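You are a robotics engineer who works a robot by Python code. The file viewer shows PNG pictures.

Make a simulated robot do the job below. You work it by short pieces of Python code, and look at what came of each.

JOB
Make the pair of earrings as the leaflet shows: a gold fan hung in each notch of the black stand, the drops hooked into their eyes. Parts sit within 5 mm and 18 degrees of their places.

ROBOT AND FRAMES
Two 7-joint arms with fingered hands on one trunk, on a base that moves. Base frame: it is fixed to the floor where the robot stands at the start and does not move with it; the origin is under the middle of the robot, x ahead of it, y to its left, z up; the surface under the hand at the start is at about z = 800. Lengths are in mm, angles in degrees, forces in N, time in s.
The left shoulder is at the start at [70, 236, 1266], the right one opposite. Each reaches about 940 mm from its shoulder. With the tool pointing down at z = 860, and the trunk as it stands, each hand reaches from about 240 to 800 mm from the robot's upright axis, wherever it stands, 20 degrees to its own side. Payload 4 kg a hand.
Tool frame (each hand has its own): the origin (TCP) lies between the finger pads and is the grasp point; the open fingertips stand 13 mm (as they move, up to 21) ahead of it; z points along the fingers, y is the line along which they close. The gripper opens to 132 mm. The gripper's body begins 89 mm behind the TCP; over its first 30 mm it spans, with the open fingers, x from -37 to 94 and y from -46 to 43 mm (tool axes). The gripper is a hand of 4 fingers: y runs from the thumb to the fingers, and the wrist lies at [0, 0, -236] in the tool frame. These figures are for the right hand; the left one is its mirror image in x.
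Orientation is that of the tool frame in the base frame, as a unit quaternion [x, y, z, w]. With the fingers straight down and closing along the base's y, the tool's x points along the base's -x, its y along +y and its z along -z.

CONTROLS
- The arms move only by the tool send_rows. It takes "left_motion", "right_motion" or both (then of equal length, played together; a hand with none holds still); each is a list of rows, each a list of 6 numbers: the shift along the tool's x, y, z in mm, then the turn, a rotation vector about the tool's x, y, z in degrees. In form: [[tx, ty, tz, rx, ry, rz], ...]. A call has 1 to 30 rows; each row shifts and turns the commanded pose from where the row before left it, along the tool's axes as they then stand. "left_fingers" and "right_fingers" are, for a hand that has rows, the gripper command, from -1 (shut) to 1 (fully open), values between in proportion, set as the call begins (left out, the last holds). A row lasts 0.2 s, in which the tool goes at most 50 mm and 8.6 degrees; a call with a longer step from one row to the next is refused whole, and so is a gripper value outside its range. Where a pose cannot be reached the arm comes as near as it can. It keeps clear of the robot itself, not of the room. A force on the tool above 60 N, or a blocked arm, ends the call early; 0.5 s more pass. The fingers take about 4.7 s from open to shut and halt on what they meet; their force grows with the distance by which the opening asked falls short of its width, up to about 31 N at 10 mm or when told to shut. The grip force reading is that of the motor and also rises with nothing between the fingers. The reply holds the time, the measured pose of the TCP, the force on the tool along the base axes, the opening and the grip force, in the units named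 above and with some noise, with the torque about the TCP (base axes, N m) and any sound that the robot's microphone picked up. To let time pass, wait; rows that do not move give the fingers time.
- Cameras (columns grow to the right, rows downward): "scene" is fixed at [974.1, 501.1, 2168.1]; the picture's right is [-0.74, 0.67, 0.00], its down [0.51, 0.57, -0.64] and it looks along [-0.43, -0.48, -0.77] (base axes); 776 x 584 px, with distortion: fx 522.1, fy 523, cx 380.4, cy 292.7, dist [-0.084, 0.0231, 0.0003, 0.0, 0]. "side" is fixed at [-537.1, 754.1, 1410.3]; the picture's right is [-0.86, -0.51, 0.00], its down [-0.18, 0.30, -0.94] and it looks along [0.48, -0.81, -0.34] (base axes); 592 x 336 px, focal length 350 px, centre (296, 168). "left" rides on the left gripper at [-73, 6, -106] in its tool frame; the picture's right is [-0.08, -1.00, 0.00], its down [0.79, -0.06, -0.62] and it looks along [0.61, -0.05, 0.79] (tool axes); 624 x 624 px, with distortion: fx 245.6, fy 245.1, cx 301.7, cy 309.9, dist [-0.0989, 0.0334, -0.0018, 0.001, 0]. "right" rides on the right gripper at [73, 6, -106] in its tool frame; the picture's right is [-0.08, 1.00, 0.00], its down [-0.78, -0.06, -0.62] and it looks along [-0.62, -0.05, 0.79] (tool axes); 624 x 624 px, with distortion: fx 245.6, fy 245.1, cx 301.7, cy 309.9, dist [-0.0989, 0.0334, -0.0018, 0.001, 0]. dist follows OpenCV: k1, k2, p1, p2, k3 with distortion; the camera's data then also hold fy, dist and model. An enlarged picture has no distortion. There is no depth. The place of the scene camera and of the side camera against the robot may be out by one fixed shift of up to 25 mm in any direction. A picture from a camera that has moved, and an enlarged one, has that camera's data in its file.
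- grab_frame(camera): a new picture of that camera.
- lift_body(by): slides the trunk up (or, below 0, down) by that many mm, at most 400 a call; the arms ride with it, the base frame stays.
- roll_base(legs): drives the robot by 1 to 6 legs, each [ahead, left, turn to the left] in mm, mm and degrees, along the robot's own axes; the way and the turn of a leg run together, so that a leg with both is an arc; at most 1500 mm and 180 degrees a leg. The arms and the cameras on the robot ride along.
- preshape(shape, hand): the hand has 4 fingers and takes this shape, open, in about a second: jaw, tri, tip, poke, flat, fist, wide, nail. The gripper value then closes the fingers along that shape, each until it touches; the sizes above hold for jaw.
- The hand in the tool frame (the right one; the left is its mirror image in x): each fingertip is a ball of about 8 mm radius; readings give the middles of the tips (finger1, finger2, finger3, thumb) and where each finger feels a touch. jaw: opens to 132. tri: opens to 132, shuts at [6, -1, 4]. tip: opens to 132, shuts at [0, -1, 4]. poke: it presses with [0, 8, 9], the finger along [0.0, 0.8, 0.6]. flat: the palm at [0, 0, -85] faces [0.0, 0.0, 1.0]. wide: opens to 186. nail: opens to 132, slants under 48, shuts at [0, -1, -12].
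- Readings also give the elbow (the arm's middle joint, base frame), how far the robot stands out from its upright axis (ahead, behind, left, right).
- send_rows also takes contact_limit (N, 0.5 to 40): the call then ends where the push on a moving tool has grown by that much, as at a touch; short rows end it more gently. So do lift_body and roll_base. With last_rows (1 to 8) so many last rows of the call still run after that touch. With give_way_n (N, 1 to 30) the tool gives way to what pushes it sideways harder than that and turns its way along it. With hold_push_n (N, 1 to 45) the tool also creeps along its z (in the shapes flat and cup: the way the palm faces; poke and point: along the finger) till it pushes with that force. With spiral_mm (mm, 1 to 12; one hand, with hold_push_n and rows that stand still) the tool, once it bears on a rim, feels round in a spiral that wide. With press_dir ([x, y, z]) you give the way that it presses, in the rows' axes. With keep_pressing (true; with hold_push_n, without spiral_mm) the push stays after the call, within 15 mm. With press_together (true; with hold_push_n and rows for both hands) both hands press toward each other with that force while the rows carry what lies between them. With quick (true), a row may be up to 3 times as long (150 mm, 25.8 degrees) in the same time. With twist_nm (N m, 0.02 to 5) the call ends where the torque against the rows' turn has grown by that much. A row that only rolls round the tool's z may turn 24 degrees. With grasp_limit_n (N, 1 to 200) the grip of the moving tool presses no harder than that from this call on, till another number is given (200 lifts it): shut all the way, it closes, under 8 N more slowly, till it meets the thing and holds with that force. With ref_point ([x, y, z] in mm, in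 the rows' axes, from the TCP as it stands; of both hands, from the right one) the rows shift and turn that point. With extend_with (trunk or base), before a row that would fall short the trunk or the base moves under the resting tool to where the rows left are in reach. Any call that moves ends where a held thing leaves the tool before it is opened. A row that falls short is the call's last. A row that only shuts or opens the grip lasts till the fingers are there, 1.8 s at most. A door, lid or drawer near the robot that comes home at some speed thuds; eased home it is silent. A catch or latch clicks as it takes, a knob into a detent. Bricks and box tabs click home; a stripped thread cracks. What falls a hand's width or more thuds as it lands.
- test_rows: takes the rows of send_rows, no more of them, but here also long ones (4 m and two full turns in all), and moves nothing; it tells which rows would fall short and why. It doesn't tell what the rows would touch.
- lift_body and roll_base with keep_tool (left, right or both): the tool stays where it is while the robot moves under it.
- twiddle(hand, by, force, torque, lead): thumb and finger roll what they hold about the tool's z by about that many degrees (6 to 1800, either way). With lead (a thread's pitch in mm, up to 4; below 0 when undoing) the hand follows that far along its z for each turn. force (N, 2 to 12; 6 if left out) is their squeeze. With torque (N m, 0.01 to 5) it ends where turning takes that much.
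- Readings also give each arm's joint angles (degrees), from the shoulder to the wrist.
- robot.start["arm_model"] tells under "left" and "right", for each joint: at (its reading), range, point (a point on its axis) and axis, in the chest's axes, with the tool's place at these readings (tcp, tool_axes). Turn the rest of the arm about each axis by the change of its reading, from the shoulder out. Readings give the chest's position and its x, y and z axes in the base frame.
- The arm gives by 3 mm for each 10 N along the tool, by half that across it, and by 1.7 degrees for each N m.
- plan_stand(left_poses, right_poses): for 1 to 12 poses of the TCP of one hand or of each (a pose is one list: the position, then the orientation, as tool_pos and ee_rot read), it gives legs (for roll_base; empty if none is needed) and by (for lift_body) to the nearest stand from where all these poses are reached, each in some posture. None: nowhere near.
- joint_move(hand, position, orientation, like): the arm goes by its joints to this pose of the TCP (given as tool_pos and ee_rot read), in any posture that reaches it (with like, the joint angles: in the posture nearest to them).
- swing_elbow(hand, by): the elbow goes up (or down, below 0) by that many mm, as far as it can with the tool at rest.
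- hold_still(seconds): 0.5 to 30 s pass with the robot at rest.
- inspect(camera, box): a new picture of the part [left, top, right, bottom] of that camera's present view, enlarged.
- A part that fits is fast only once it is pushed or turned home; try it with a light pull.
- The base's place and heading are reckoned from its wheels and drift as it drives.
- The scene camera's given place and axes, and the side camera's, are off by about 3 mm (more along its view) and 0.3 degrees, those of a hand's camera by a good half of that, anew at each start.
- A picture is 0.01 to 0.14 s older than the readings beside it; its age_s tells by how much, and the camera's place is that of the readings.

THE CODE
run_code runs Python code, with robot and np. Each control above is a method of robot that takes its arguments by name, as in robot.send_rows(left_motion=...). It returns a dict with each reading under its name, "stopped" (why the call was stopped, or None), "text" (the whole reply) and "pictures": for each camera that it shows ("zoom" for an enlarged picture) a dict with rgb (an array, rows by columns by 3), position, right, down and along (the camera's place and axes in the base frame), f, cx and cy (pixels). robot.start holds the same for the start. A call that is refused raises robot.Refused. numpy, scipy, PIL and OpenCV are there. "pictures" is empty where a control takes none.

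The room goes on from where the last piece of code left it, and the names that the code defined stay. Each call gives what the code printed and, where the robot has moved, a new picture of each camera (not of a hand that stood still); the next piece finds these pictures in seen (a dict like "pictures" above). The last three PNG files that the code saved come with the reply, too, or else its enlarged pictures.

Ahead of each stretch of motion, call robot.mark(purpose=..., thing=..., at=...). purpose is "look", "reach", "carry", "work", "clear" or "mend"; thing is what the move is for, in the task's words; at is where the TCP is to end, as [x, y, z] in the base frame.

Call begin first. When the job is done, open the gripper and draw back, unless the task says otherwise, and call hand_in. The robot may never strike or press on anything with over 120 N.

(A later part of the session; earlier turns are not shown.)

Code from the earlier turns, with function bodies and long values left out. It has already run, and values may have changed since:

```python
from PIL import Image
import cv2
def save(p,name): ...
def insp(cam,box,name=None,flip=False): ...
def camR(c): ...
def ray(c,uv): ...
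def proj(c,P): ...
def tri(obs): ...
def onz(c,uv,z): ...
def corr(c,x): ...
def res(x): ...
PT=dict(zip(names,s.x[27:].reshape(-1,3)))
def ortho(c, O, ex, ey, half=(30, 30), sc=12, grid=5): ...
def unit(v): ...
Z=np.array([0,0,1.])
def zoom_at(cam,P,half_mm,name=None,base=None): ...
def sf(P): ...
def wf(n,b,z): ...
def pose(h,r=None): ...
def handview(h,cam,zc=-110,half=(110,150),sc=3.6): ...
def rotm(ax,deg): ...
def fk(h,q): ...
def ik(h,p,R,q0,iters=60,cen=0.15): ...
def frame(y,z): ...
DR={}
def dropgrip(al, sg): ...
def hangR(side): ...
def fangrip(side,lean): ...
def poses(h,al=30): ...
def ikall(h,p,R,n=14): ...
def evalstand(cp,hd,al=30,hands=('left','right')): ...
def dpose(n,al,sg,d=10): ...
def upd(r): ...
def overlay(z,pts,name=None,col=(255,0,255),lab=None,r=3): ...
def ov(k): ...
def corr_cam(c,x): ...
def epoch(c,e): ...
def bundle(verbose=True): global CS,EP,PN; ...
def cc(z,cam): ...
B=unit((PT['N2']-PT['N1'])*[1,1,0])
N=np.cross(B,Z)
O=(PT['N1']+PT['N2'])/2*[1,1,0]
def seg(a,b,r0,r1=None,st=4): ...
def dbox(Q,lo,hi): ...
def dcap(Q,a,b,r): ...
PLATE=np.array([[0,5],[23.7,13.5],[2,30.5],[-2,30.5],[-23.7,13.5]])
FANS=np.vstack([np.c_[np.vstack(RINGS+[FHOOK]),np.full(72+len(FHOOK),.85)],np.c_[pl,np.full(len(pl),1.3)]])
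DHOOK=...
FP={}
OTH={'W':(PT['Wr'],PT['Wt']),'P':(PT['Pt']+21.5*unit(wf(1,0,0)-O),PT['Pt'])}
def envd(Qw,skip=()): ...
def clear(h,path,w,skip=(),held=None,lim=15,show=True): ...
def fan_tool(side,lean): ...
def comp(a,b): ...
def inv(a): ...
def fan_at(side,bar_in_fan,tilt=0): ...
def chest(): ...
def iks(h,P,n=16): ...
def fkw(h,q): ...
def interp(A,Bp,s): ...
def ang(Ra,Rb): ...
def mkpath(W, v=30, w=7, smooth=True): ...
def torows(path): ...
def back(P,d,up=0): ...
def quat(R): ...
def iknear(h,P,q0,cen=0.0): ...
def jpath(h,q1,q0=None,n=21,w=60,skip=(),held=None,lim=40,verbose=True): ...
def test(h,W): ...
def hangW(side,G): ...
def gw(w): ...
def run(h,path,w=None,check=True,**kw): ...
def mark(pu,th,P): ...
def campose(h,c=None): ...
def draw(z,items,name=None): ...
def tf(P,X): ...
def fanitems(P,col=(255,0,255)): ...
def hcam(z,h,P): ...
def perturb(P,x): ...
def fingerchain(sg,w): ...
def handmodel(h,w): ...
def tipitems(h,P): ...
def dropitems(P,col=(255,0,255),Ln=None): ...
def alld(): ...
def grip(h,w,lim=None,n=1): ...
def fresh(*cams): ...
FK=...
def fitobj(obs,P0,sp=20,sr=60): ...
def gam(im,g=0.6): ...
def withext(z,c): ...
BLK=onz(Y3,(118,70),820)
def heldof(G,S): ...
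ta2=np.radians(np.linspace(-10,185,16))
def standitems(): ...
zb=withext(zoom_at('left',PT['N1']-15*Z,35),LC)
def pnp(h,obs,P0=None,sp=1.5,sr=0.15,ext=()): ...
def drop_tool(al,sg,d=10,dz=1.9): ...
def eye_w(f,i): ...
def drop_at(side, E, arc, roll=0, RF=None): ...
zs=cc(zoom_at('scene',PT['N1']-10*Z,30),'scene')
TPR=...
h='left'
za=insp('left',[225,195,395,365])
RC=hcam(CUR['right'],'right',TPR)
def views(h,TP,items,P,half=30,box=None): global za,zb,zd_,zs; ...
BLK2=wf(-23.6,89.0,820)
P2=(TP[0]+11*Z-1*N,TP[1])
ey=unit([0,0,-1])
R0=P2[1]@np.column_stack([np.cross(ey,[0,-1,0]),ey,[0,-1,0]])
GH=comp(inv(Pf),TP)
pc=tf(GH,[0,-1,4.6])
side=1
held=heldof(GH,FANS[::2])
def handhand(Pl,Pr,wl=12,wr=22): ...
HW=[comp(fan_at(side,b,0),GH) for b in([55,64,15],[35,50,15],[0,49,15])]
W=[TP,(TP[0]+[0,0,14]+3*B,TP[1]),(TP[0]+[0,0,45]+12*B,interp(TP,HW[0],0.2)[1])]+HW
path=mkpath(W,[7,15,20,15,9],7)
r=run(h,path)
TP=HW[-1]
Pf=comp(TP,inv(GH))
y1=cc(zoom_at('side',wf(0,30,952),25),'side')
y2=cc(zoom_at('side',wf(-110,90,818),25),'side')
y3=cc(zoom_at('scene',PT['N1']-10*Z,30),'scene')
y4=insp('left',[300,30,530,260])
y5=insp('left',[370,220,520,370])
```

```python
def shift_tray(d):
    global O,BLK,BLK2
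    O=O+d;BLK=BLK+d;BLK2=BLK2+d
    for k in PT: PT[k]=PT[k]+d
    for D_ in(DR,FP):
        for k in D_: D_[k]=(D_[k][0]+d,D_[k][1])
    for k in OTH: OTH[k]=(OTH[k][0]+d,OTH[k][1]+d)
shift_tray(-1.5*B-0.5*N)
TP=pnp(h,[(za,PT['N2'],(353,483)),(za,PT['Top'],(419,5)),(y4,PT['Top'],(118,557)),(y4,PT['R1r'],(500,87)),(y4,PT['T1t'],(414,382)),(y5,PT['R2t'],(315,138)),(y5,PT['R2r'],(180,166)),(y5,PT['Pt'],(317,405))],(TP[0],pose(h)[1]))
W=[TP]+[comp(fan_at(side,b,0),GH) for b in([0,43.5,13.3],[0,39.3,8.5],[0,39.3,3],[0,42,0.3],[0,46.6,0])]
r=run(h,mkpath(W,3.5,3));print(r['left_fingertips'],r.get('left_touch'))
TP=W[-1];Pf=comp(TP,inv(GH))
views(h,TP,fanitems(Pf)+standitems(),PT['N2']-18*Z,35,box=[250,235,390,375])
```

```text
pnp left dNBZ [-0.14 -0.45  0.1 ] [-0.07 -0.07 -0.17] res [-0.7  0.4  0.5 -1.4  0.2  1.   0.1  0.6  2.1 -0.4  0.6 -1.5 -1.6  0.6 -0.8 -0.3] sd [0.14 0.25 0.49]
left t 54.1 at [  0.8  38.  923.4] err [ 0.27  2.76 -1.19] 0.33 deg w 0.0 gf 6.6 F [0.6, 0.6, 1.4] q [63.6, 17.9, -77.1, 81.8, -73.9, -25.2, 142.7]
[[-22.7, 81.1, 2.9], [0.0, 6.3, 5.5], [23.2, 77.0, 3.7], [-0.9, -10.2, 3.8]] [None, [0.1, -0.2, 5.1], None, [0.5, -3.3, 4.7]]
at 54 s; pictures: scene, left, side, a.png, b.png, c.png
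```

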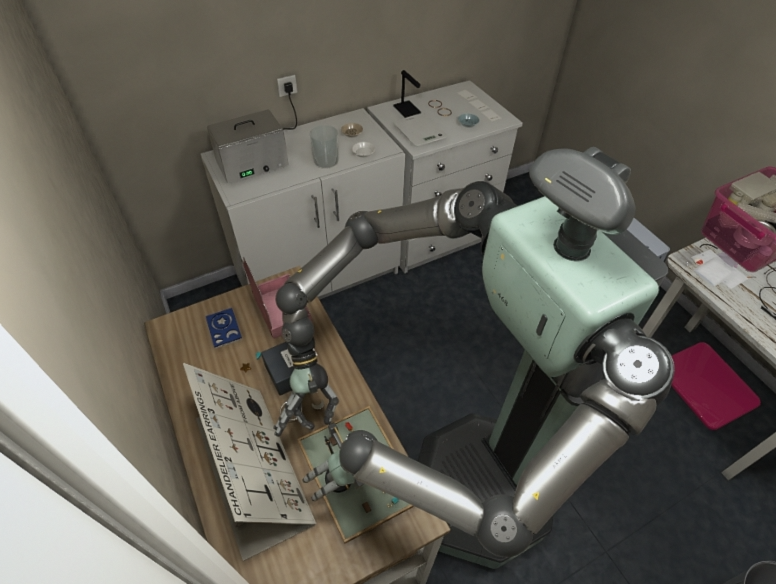

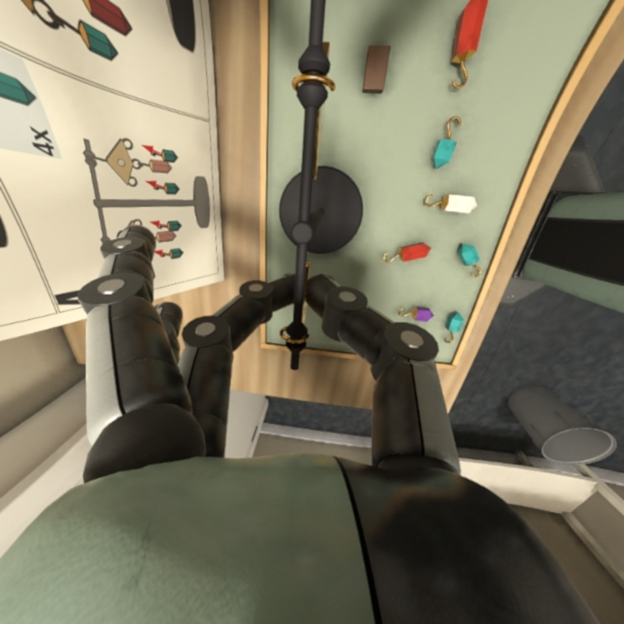

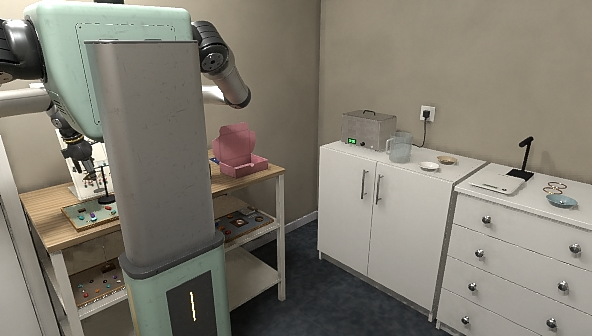

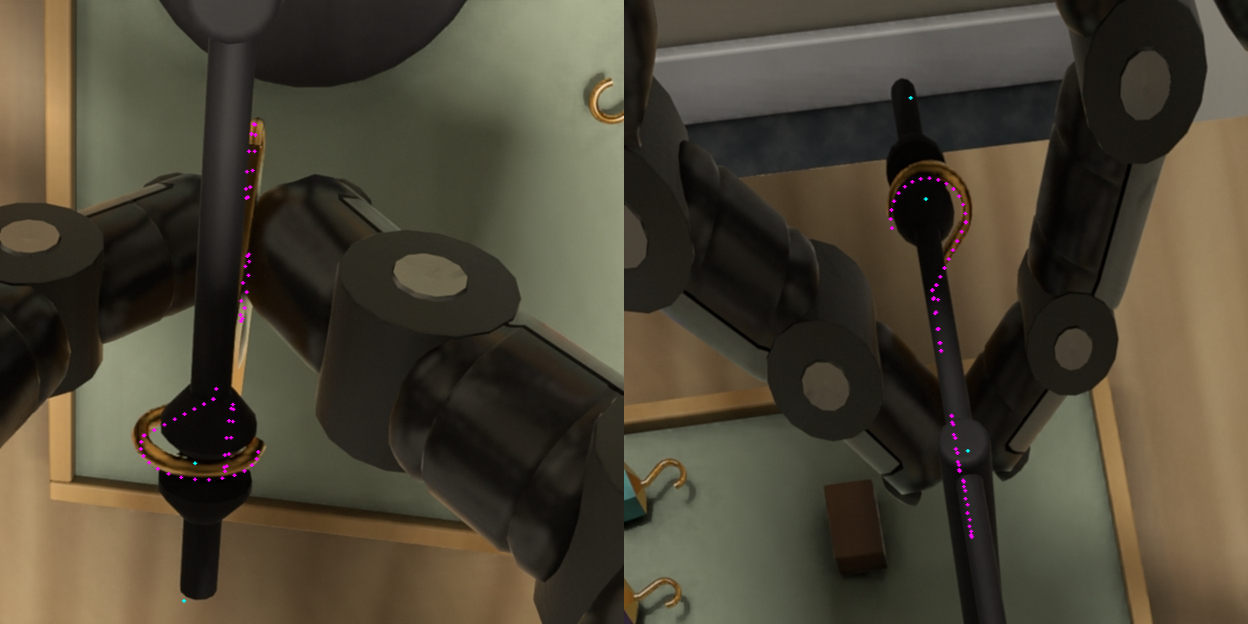

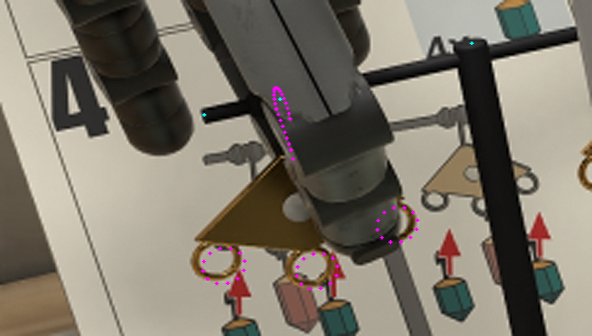

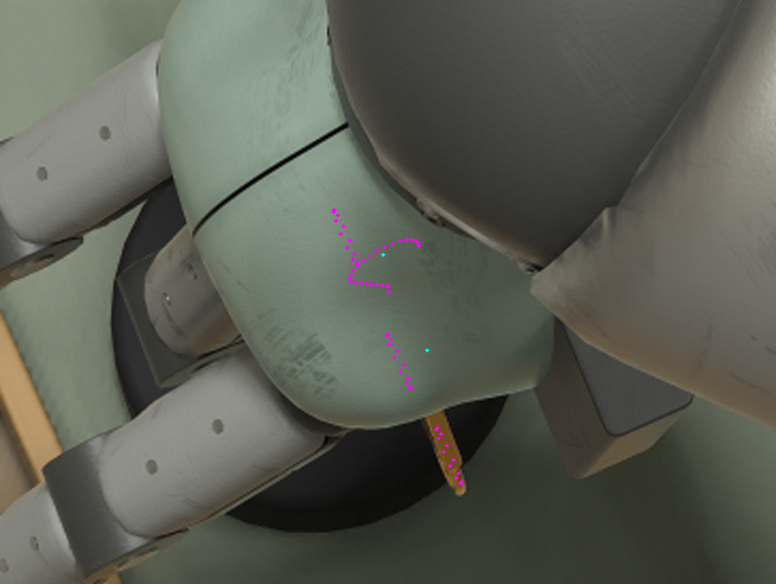

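```python
FHOOK=np.vstack([seg([0,30.5,0],[0,33,0],0,st=1.5)[:,:3],seg([0,33,0],[0,42.3,-6.3],0,st=1.5)[:,:3],np.c_[0*ta2,43.3+6.3*np.sin(ta2),-6.3*np.cos(ta2)]]);FK['tip']=[0,42.8,6.3]
FP['F2']=fan_at(1,[0,46.6,0],0)
_hm=handmodel
def handmodel(h,w):
    P=_hm(h,w)
    P['nail']=np.vstack([seg([-5,w/2+7.2,14],[5,w/2+7.2,14],0.6,st=2.5),seg([-5.6,-w/2-12,13.8],[5.6,-w/2-12,13.8],0.6,st=2.5)])
    if w<12: P['spare']=np.vstack([P['spare']]*(not SQ)+[np.vstack([seg([x,78,4],[x,58,-53],8.2,10),seg([x,58,-53],[x,28,-90],10)]) for x in(23,-23)])
    return P
SQ=True
def drop_tool(al,sg,d=10):
    R=dropgrip(al,sg);a=np.radians(al);hz=14.5*np.cos(a)+5.5*abs(np.sin(a))
    p=np.array([0,-d,0])-R@[0,-0.9,4.2];p[2]=hz-7.3
    return p,R
def drop_at(side,E,arc,roll=0,gam_=0,yaw=0):
    R0=rotm(Z,yaw)@rotm(N,side*gam_)@hangR(side);R=R0@rotm([0,0,1],roll)
    return E+R0@[arc[0],arc[1],0]-R@[0,8.7,0],R
def dropS(n):
    Ln=29 if n[0]=='R' else 21.5
    return np.vstack([np.c_[DHOOK,np.full(len(DHOOK),0.8)],seg([0,-8,0],[0,-Ln+8,0],7),[[0,-Ln+1,0,1]]])
h='left'
for al in(4,8):
    G=drop_tool(al,1,9);Pg=comp(DR['R2'],G);e1=DR['R2'][1][:,1]
    Pw=(TP[0]+35*B+50*Z,TP[1])
    Pq=(Pg[0]+60*Z-25*e1+15*B,Pg[1]);Pp=(Pg[0]+22*Z-4*e1,Pg[1])
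    W=[TP,Pw,(wf(-85,85,975),interp(Pw,Pq,0.45)[1]),Pq,Pp,Pg]
    print(al,test(h,W))
    for i in range(len(W)-1): clear(h,mkpath(W[i:i+2],8,4),24,lim=25)
    print([round(handhand(P,TPR,24)) for P in mkpath(W,30,10)])
    for g_ in(8,12):
        HWd=[comp(drop_at(1,eye_w('F2',1),a,ro,g_),G) for a,ro in(((-8,-3),25),((-2,-3),25),((0,-3.5),10),((0,-7),0))]
        clear(h,HWd,10,skip=('R2',),lim=25)
    print(test(h,W+[Pp,Pq,(HWd[0][0]+70*B+15*Z-30*N,HWd[0][1])]+HWd))
```

```text
4 every row is in reach
  clear: finger-F2 7.7@4, thumb-F2 7.9@5, thumb-bar 8.4@5, finger-bar 9.0@5, nail-F2 15.2@5, nail-bar 16.1@6
  clear: nail-bar 9.7@3, finger-bar 11.9@3, thumb-bar 16.0@0, nail-F2 19.1@3, finger-F2 21.4@3, thumb-F2 23.1@0
  clear: spare-post -4.7@6, spare-bar -4.1@6, spare-F1 14.0@9, spare-F2 18.3@3
  clear: block-F2 15.6@7, block-bar 16.5@7, thumb-R2 17.2@7, finger-R2 17.5@7, nail-R2 17.6@7, nail-floor 21.9@7, nail-W 22.1@7, finger-W 22.2@7, finger-floor 23.9@7, thumb-floor 24.2@7
  clear: nail-floor -0.1@4, finger-floor 1.9@4, thumb-floor 2.2@4, thumb-R2 5.2@4, finger-R2 6.3@4, nail-table 10.2@4, block-F2 10.5@4, finger-table 12.2@4, block-bar 12.3@4, thumb-table 12.5@4, nail-R2 12.6@3, finger-W 14.2@4, spare-floor 16.4@4, nail-W 19.2@2, spare-blocks 19.3@4, thumb-P 20.5@4, spare-R1 21.3@4, spare-T1 21.4@4, spare-sbase 24.4@4, palm-post 24.8@4
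[72, 76, 89, 102, 114, 110, 98, 67, 46, 50, 50, 56, 66, 77]
  clear: finger-F2 6.1@0, nail-F2 10.4@0, cam-table 11.8@3, thumb-F2 11.9@1, cam-rim 17.6@3, cam-floor 20.5@3
  clear: finger-F2 6.1@0, nail-F2 10.4@0, thumb-F2 11.9@1, cam-table 21.8@3
every row is in reach
8 every row is in reach
  clear: finger-F2 7.7@4, thumb-F2 7.9@5, thumb-bar 8.4@5, finger-bar 9.0@5, nail-F2 15.2@5, nail-bar 16.1@6
  clear: nail-bar 9.6@3, finger-bar 11.8@3, thumb-bar 16.0@0, nail-F2 19.0@3, finger-F2 21.3@3, thumb-F2 23.1@0
  clear: spare-bar -5.6@6, spare-post -5.5@6, spare-F1 12.7@9, spare-F2 16.7@3
  clear: block-F2 7.7@7, block-bar 8.7@7, thumb-R2 17.4@7, nail-R2 17.6@7, finger-R2 17.7@7, nail-floor 22.0@7, palm-post 22.1@7, spare-F1 22.2@7, nail-W 22.2@7, finger-W 22.3@7, palm-bar 22.5@7, spare-post 24.0@7, finger-floor 24.2@7, thumb-floor 24.5@7
  clear: nail-floor -0.0@4, finger-floor 2.2@4, thumb-floor 2.5@4, block-F2 2.9@3, block-bar 5.2@3, thumb-R2 5.3@4, finger-R2 6.3@4, nail-table 10.3@4, finger-table 12.5@4, nail-R2 12.6@3, thumb-table 12.8@4, finger-W 14.6@4, spare-floor 15.0@4, palm-post 18.9@4, spare-blocks 18.9@4, nail-W 18.9@2, spare-post 20.0@4, thumb-P 20.4@4, palm-F2 20.9@4, spare-F1 22.2@0, palm-bar 22.4@1, spare-sbase 22.7@4, spare-T1 23.3@4, spare-R1 23.3@4, finger-sbase 24.7@4
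[72, 76, 89, 103, 115, 110, 98, 67, 46, 49, 51, 56, 68, 79]
  clear: finger-F2 6.2@0, nail-F2 11.0@0, thumb-F2 11.9@1, cam-table 21.3@3
  clear: finger-F2 6.2@0, nail-F2 11.0@0, thumb-F2 11.9@1
every row is in reach
at 54 s; pictures: scene, side
```

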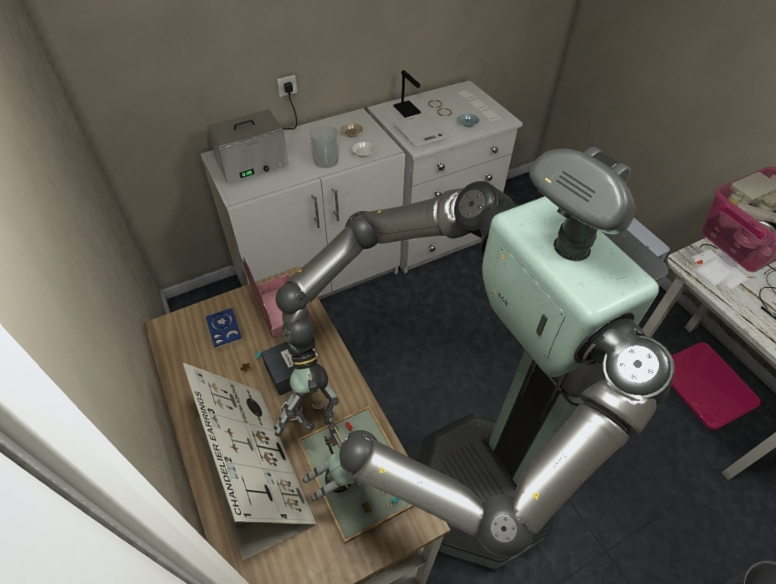

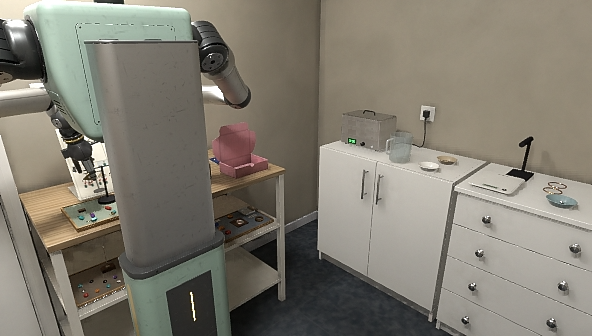

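```python
G=drop_tool(3,1,10);Pg=comp(DR['R2'],G);e1=DR['R2'][1][:,1]
P5=(TP[0]-0.8*N-0.5*B-0.8*Z,TP[1])
Pw=(P5[0]+35*B+55*Z,TP[1]);Pq=(Pg[0]+60*Z-25*e1+15*B,Pg[1]);Pp=(Pg[0]+22*Z-4*e1,Pg[1])
W=[P5,Pw,(wf(-55,85,1000),interp(Pw,Pq,0.35)[1]),(wf(-110,70,975),interp(Pw,Pq,0.75)[1]),Pq,Pp]
p1=mkpath(W[:2],13);p2=mkpath(W[1:],[25,25,25,15],7.5)
c=clear(h,mkpath(W,6,3),24,lim=25)
assert min(v[0] for v in c.values())>6
mark('clear','left gold fan',Pw)
r=run(h,[TP]+[P5]*4+p1,25)
mark('reach','red drop',Pg)
r=run(h,p2)
TP=Pp;fresh('left')
def dropitems(P,col=(255,0,255),Ln=None): return [('dots',tf(P,DHOOK[::2]),col)]+([('dots',tf(P,[[0,-Ln,0]]),col)] if Ln else [])
za=insp(h,[215,195,385,365]);zc=insp(h,[130,60,470,400])
its=alld()+[('dots',[PT['Wt'],PT['Wr'],PT['Pt']])]+tipitems(h,TP)
Image.fromarray(np.hstack([draw(hcam(za,h,TP),its),draw(hcam(zc,h,TP),its)])).save('a.png')
zd_=cc(zoom_at('side',PT['N2']-22*Z,32),'side');draw(zd_,fanitems(FP['F2'])+standitems(),'b.png')
zb=withext(insp('right',[225,35,325,135]),RC);draw(zb,fanitems(FP['F2'])+standitems(),'c.png');
```

```text
clear: finger-F2 6.7@5, thumb-F2 7.7@6, finger-bar 7.8@6, thumb-bar 8.5@7, nail-F2 13.7@7, nail-bar 15.1@8, thumb-R2 17.1@56, finger-R2 17.4@56, nail-R2 17.6@56, block-F2 18.6@56, block-bar 19.3@56, finger-W 21.6@56, nail-W 21.6@56, nail-floor 21.9@56, finger-floor 23.8@56, thumb-floor 24.1@56
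left t 56.9 at [ -1.48  70.32 977.5 ] err [-1.21  0.58 -1.29] 0.23 deg w 22.6 gf 0.0 F [0.6, -0.6, 0.6] q [74.7, 24.8, -85.1, 91.9, -73.3, -15.5, 151.2]
left t 60.4 at [-82.64  26.32 846.9 ] err [ 2.38  1.79 -1.17] 0.37 deg w 22.6 gf 0.1 F [-0.6, -0.2, 0.0] q [76.3, 3.9, -112.0, 76.8, -64.8, -5.5, 92.9]
at 60 s; pictures: scene, left, side, a.png, b.png, c.png
```

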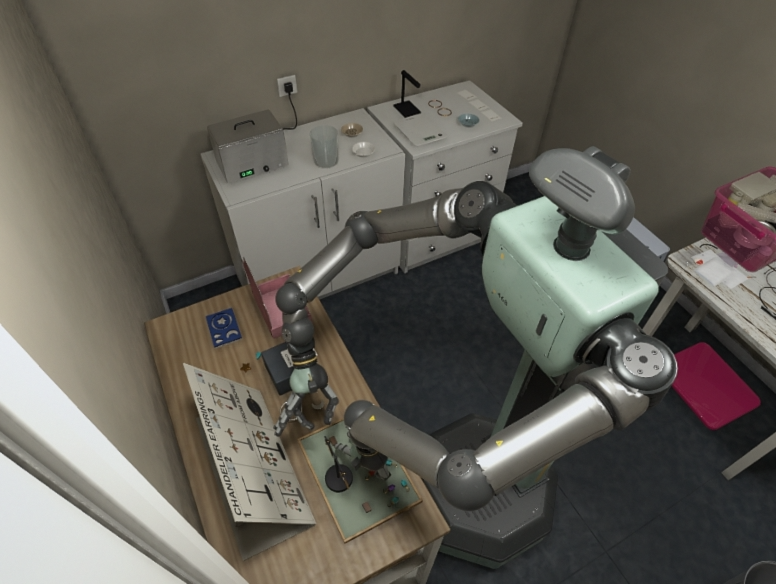

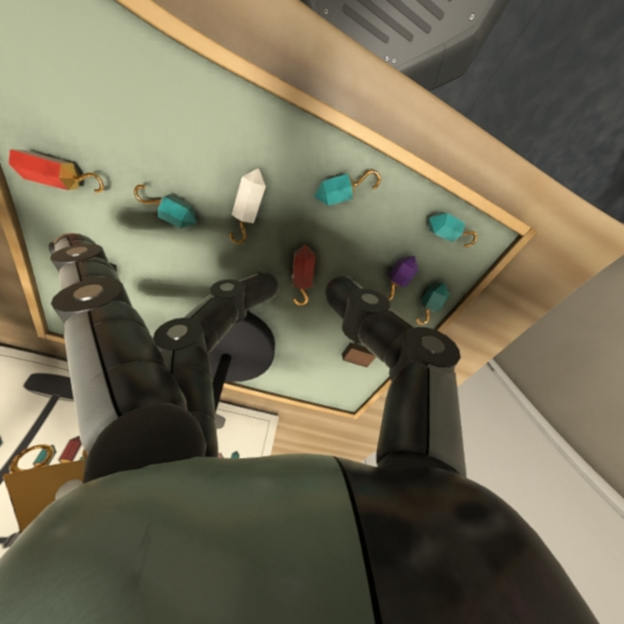

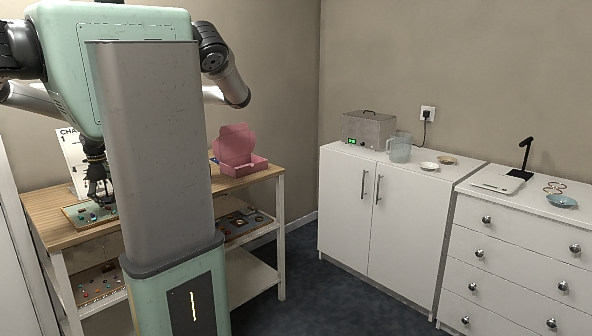

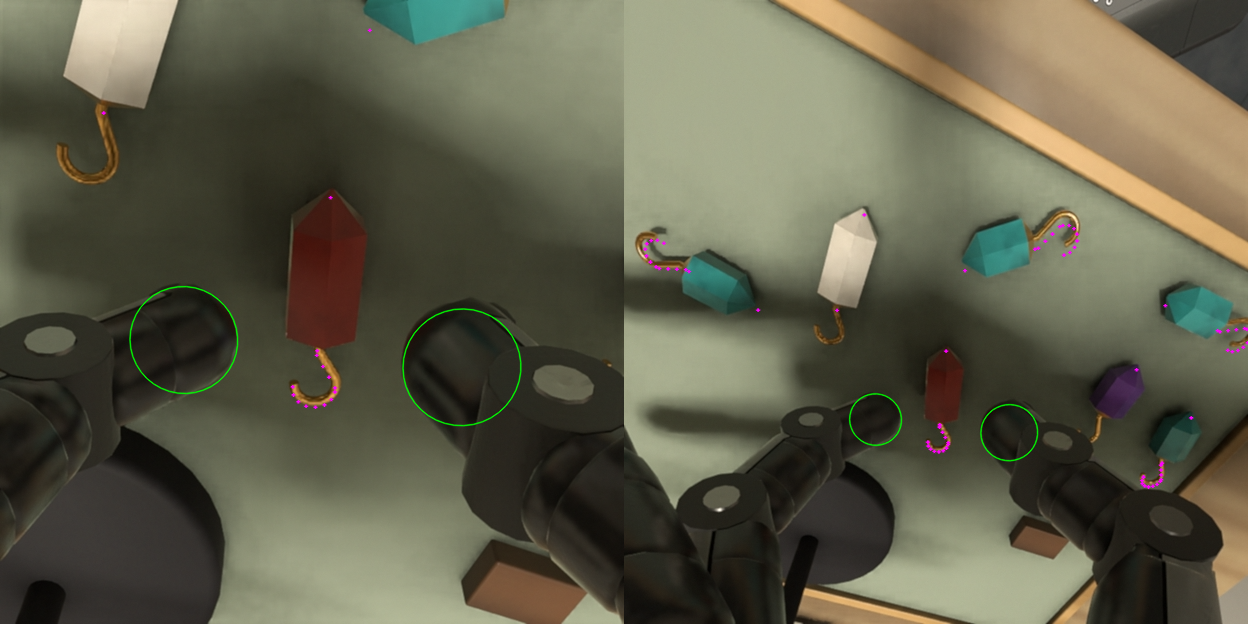

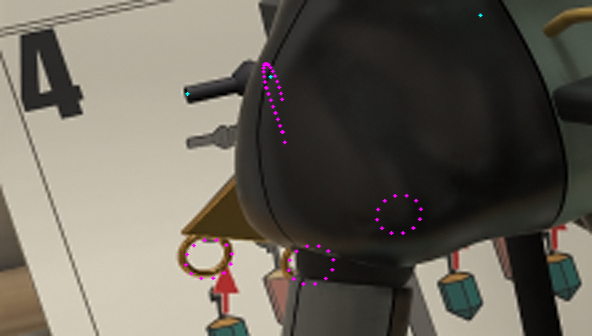

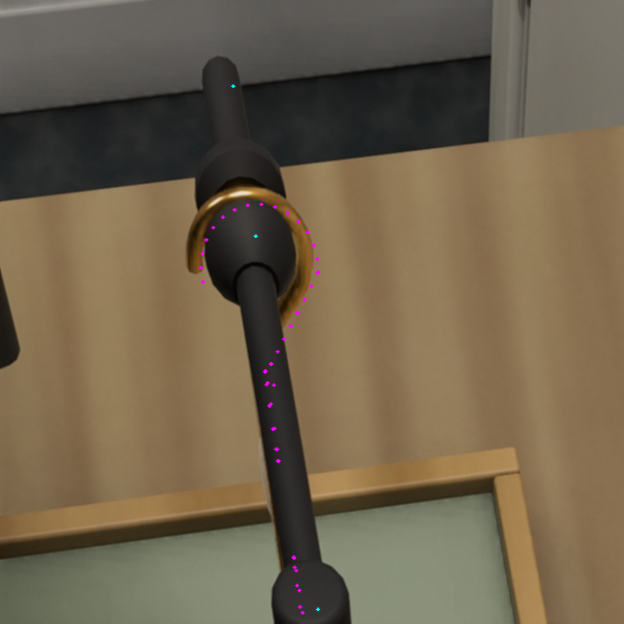

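```python
TP=pnp(h,[(za,PT['R2t'],(331,189)),(za,PT['R2r'],(319,348)),(za,PT['Wr'],(102,105)),(zc,PT['Wt'],(240,208)),(zc,PT['Pt'],(513,364)),(zc,PT['T4t'],(567,412)),(zc,PT['T1t'],(130,305))],(TP[0],pose(h)[1]))
r=run(h,mkpath([TP,(Pg[0]+7*Z,Pg[1]),Pg],[8,4],3));print(r['left_fingertips'],r.get('left_touch'))
TP=Pg
views(h,TP,dropitems(DR['R2'],Ln=29)+tipitems(h,TP),Pg[0],25,box=[250,230,360,340])
```

```text
pnp left dNBZ [ 1.51  0.26 -0.19] [ 0.08  0.01 -0.12] res [ 0.   0.6 -0.9 -2.5  0.2 -0.8 -0.3  0.3  0.2  0.6  0.3  1.2  0.4  0.2] sd [0.21 0.18 0.49]
left t 61.5 at [-81.53  25.69 827.6 ] err [-0.3  -0.15  1.53] 0.38 deg w 22.9 gf 0.1 F [-1.0, -0.3, 6.2] q [74.2, 3.2, -113.0, 74.0, -62.7, -6.4, 91.0]
[[-23.8, 100.9, -10.7], [0.1, 20.3, 6.0], [23.0, 101.8, -12.0], [0.5, -21.6, 4.0]] [None, [5.4, 20.3, 15.4], None, [5.6, -24.4, 15.0]]
at 62 s; pictures: scene, left, side, a.png, b.png, c.png
```

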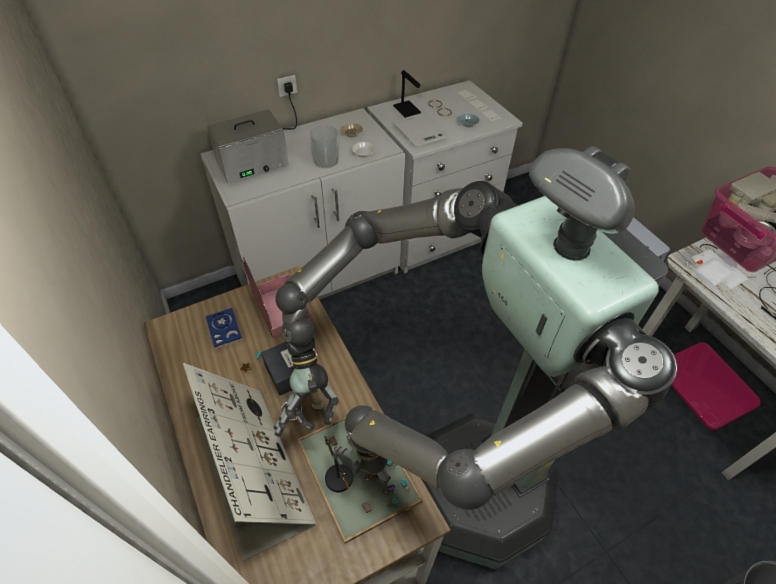

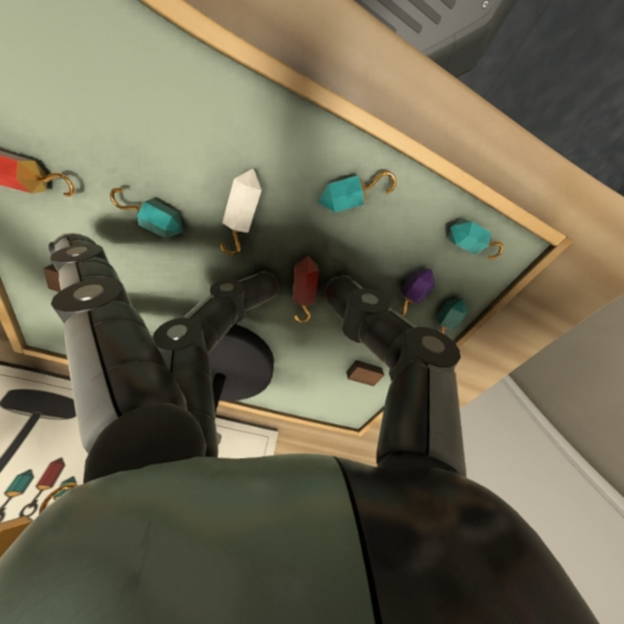

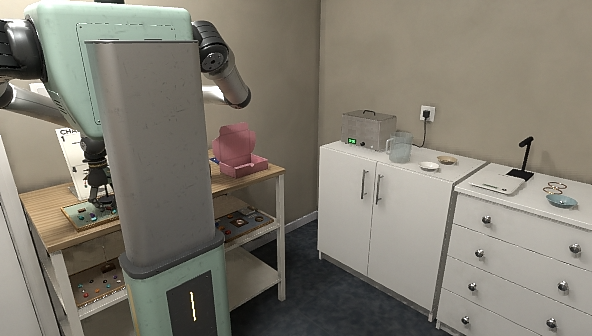

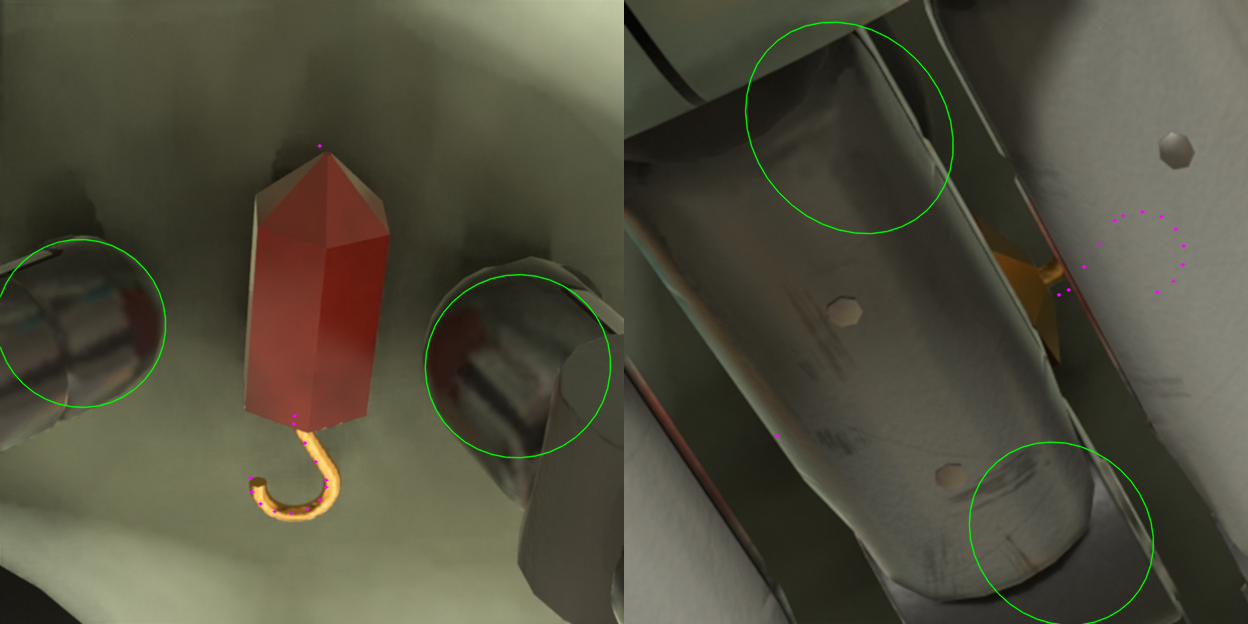

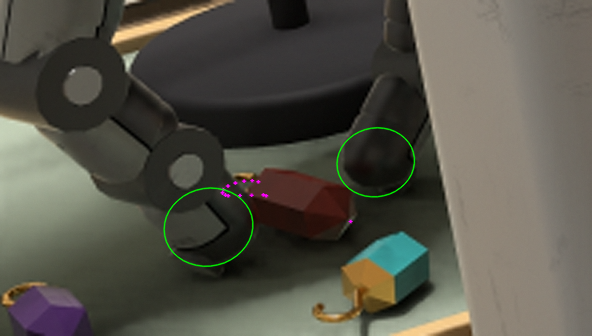

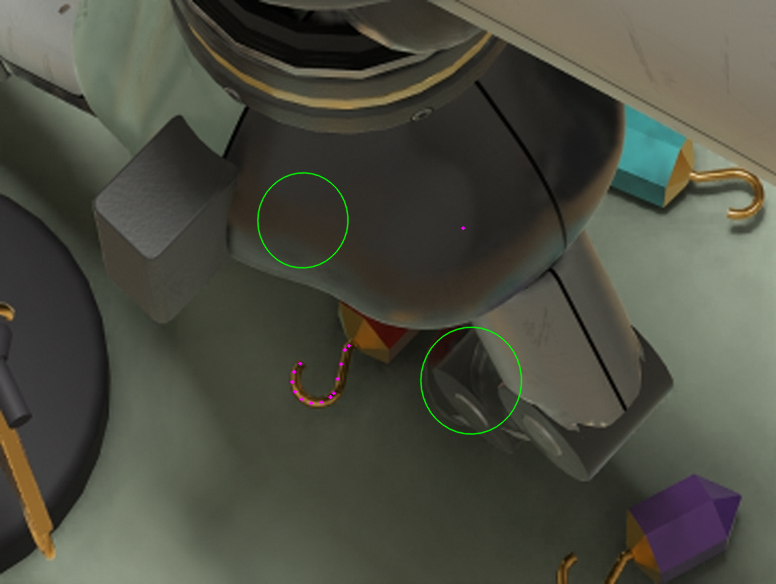

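```python
P1=(Pg[0]+0.9*Z-1.2*Pg[1][:,1],Pg[1])
r=run(h,[Pg]+[P1]*6,0,grasp_limit_n=6);print(r['left_fingertips'],r.get('left_touch'))
TP=P1
views(h,TP,dropitems(DR['R2'],Ln=29)+tipitems(h,TP),Pg[0],25,box=[250,230,360,340])
```

```text
left t 63.2 at [-83.37  27.89 827.1 ] err [-1.74  0.91  0.13] 0.36 deg w 6.1 gf 5.4 F [1.6, 0.3, 2.8] q [74.2, 3.7, -112.9, 74.3, -62.5, -6.3, 90.8]
[[-23.0, 93.2, -5.8], [0.6, 11.1, 4.8], [23.7, 91.3, -3.2], [-0.5, -13.2, 3.8]] [None, [-0.1, 6.1, 8.1], None, [0.9, -7.9, 8.3]]
at 63 s; pictures: scene, left, side, a.png, b.png, c.png
```

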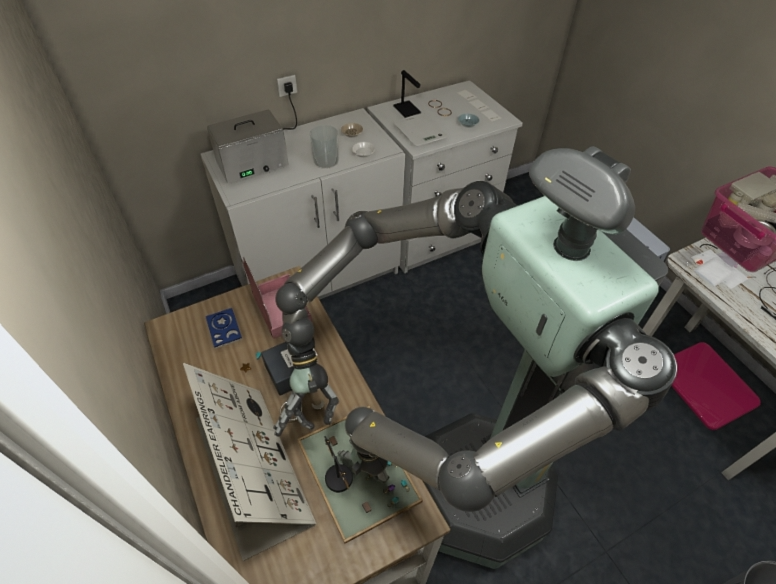

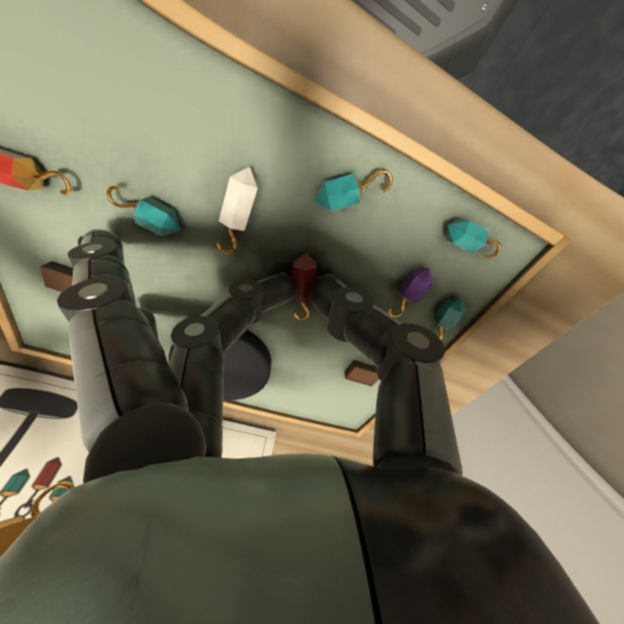

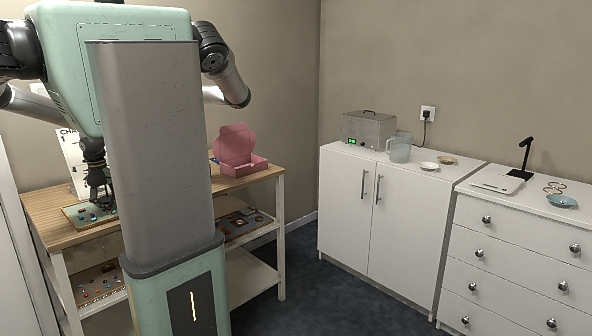

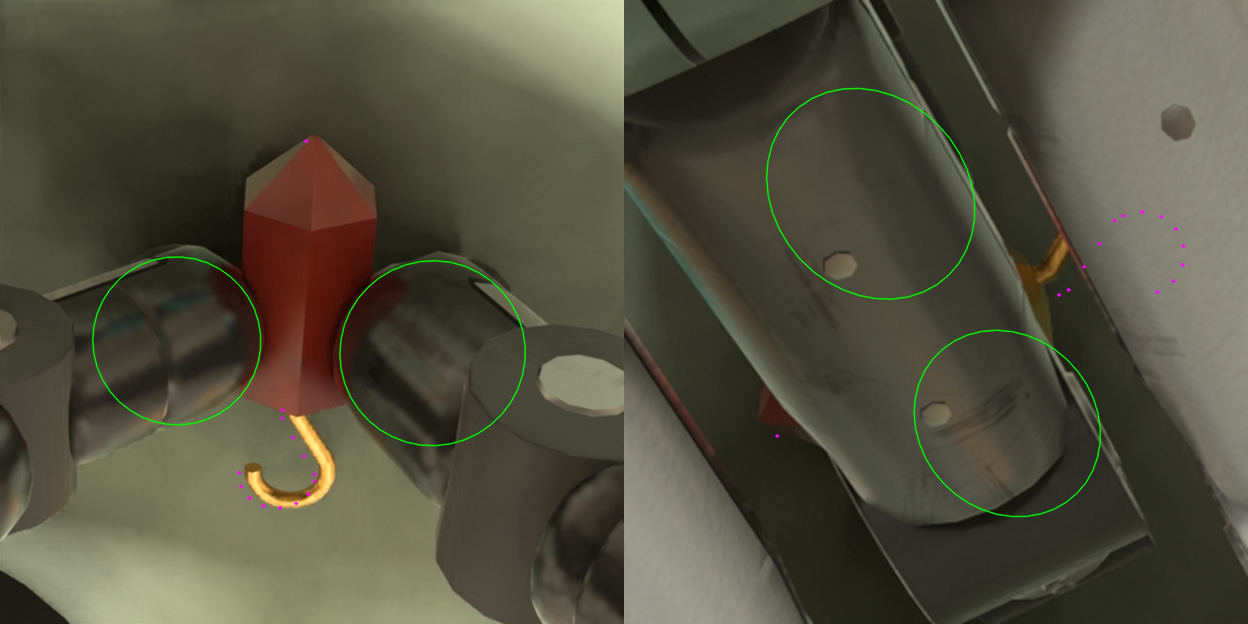

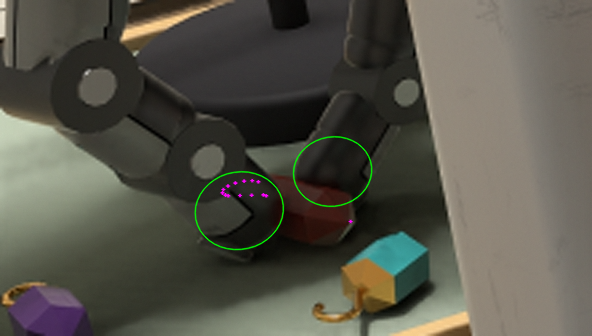

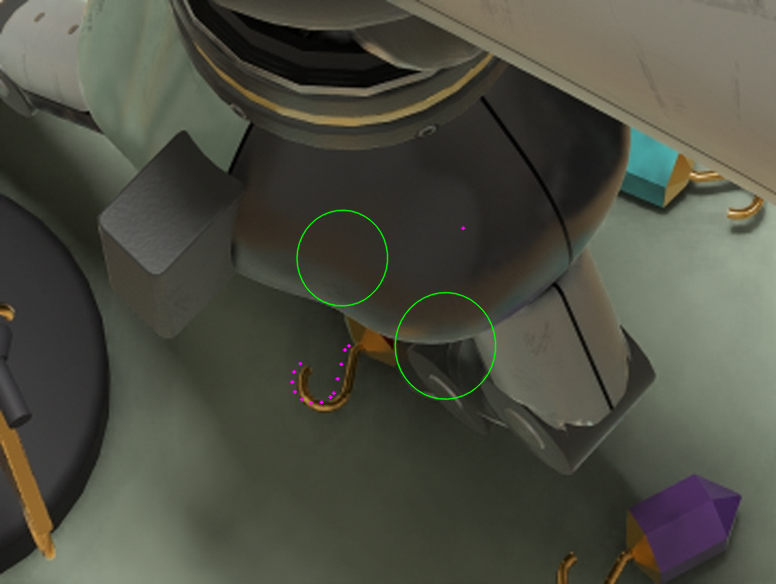

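```python
P2=(P1[0]+24*Z-5*e1,P1[1])
mark('carry','red drop',comp(drop_at(1,eye_w('F2',1),(0,-7),0,12),G))
r=run(h,mkpath([P1,(P1[0]+6*Z,P1[1]),P2],[6,9]),grasp_limit_n=4);print(r['left_fingertips'],r.get('left_touch'))
TP=P2
Pd=comp(TP,inv(comp(inv((DR['R2'][0]-1.2*Pg[1][:,1],DR['R2'][1])),P1)))
views(h,TP,dropitems(Pd,Ln=29)+tipitems(h,TP),P2[0],25,box=[250,230,360,340])
```

```text
STOPPED stopped in row 5 (left hand): the held thing left the tool; the commanded pose is now the measured one
time: 64.4
left_tool_pos: [637.3, 111.4, 849.0]
left_ee_rot: [0.999, 0.036, -0.024, 0.004]
left_ft_force: [0.5, -1.0, 0.0]
left_torque: [0.0, -0.02, 0.03]
left_grip_width: 1.2
left_gripper_force: 0.1
left_shape: tip
left_fingertips: [[-22.4, 97.0, -7.3], [0.4, 5.4, 4.6], [23.5, 96.5, -7.0], [-0.2, -10.0, 2.6]]
left_joint angles: [76.0, 5.0, -111.2, 78.5, -64.8, -6.7, 93.1]
left_elbow: [641.2, 369.9, 1285.3]
right_tool_pos: [688.5, -32.0, 961.4]
right_ee_rot: [0.762, 0.54, 0.312, -0.173]
right_ft_force: [-0.1, -0.5, -0.1]
right_torque: [-0.03, 0.03, -0.04]
right_grip_width: 22.5
right_gripper_force: 0.0
right_shape: tip
right_fingertips: [[23.4, 101.9, -11.7], [0.4, 20.8, 6.1], [-22.8, 98.9, -9.6], [-0.4, -22.4, 4.3]]
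right_joint angles: [42.7, 46.4, -49.7, 90.5, -64.7, 1.9, 120.4]
right_elbow: [316.4, -271.9, 1203.7]
left joints allow a turn about the tool's z of: [290.0, -90.0]
trunk travel left (down, up): [-860.0, 80.0]
robot x, y, heading: [190.1, 249.9, -15.1]
stands out: [667.0, 288.0, 311.0, 556.0]
chest position: [194.1, 245.0, 1379.4]
chest axes: [[0.9657, -0.2597, -0.0037], [0.2597, 0.9657, 0.0013], [0.0032, -0.0022, 1.0]]
stopped in row 5 (left hand): the held thing left the tool; the commanded pose is now the measured one
[[-22.4, 97.0, -7.3], [0.4, 5.4, 4.6], [23.5, 96.5, -7.0], [-0.2, -10.0, 2.6]] None
at 64 s; pictures: scene, left, side, a.png, b.png, c.png
```

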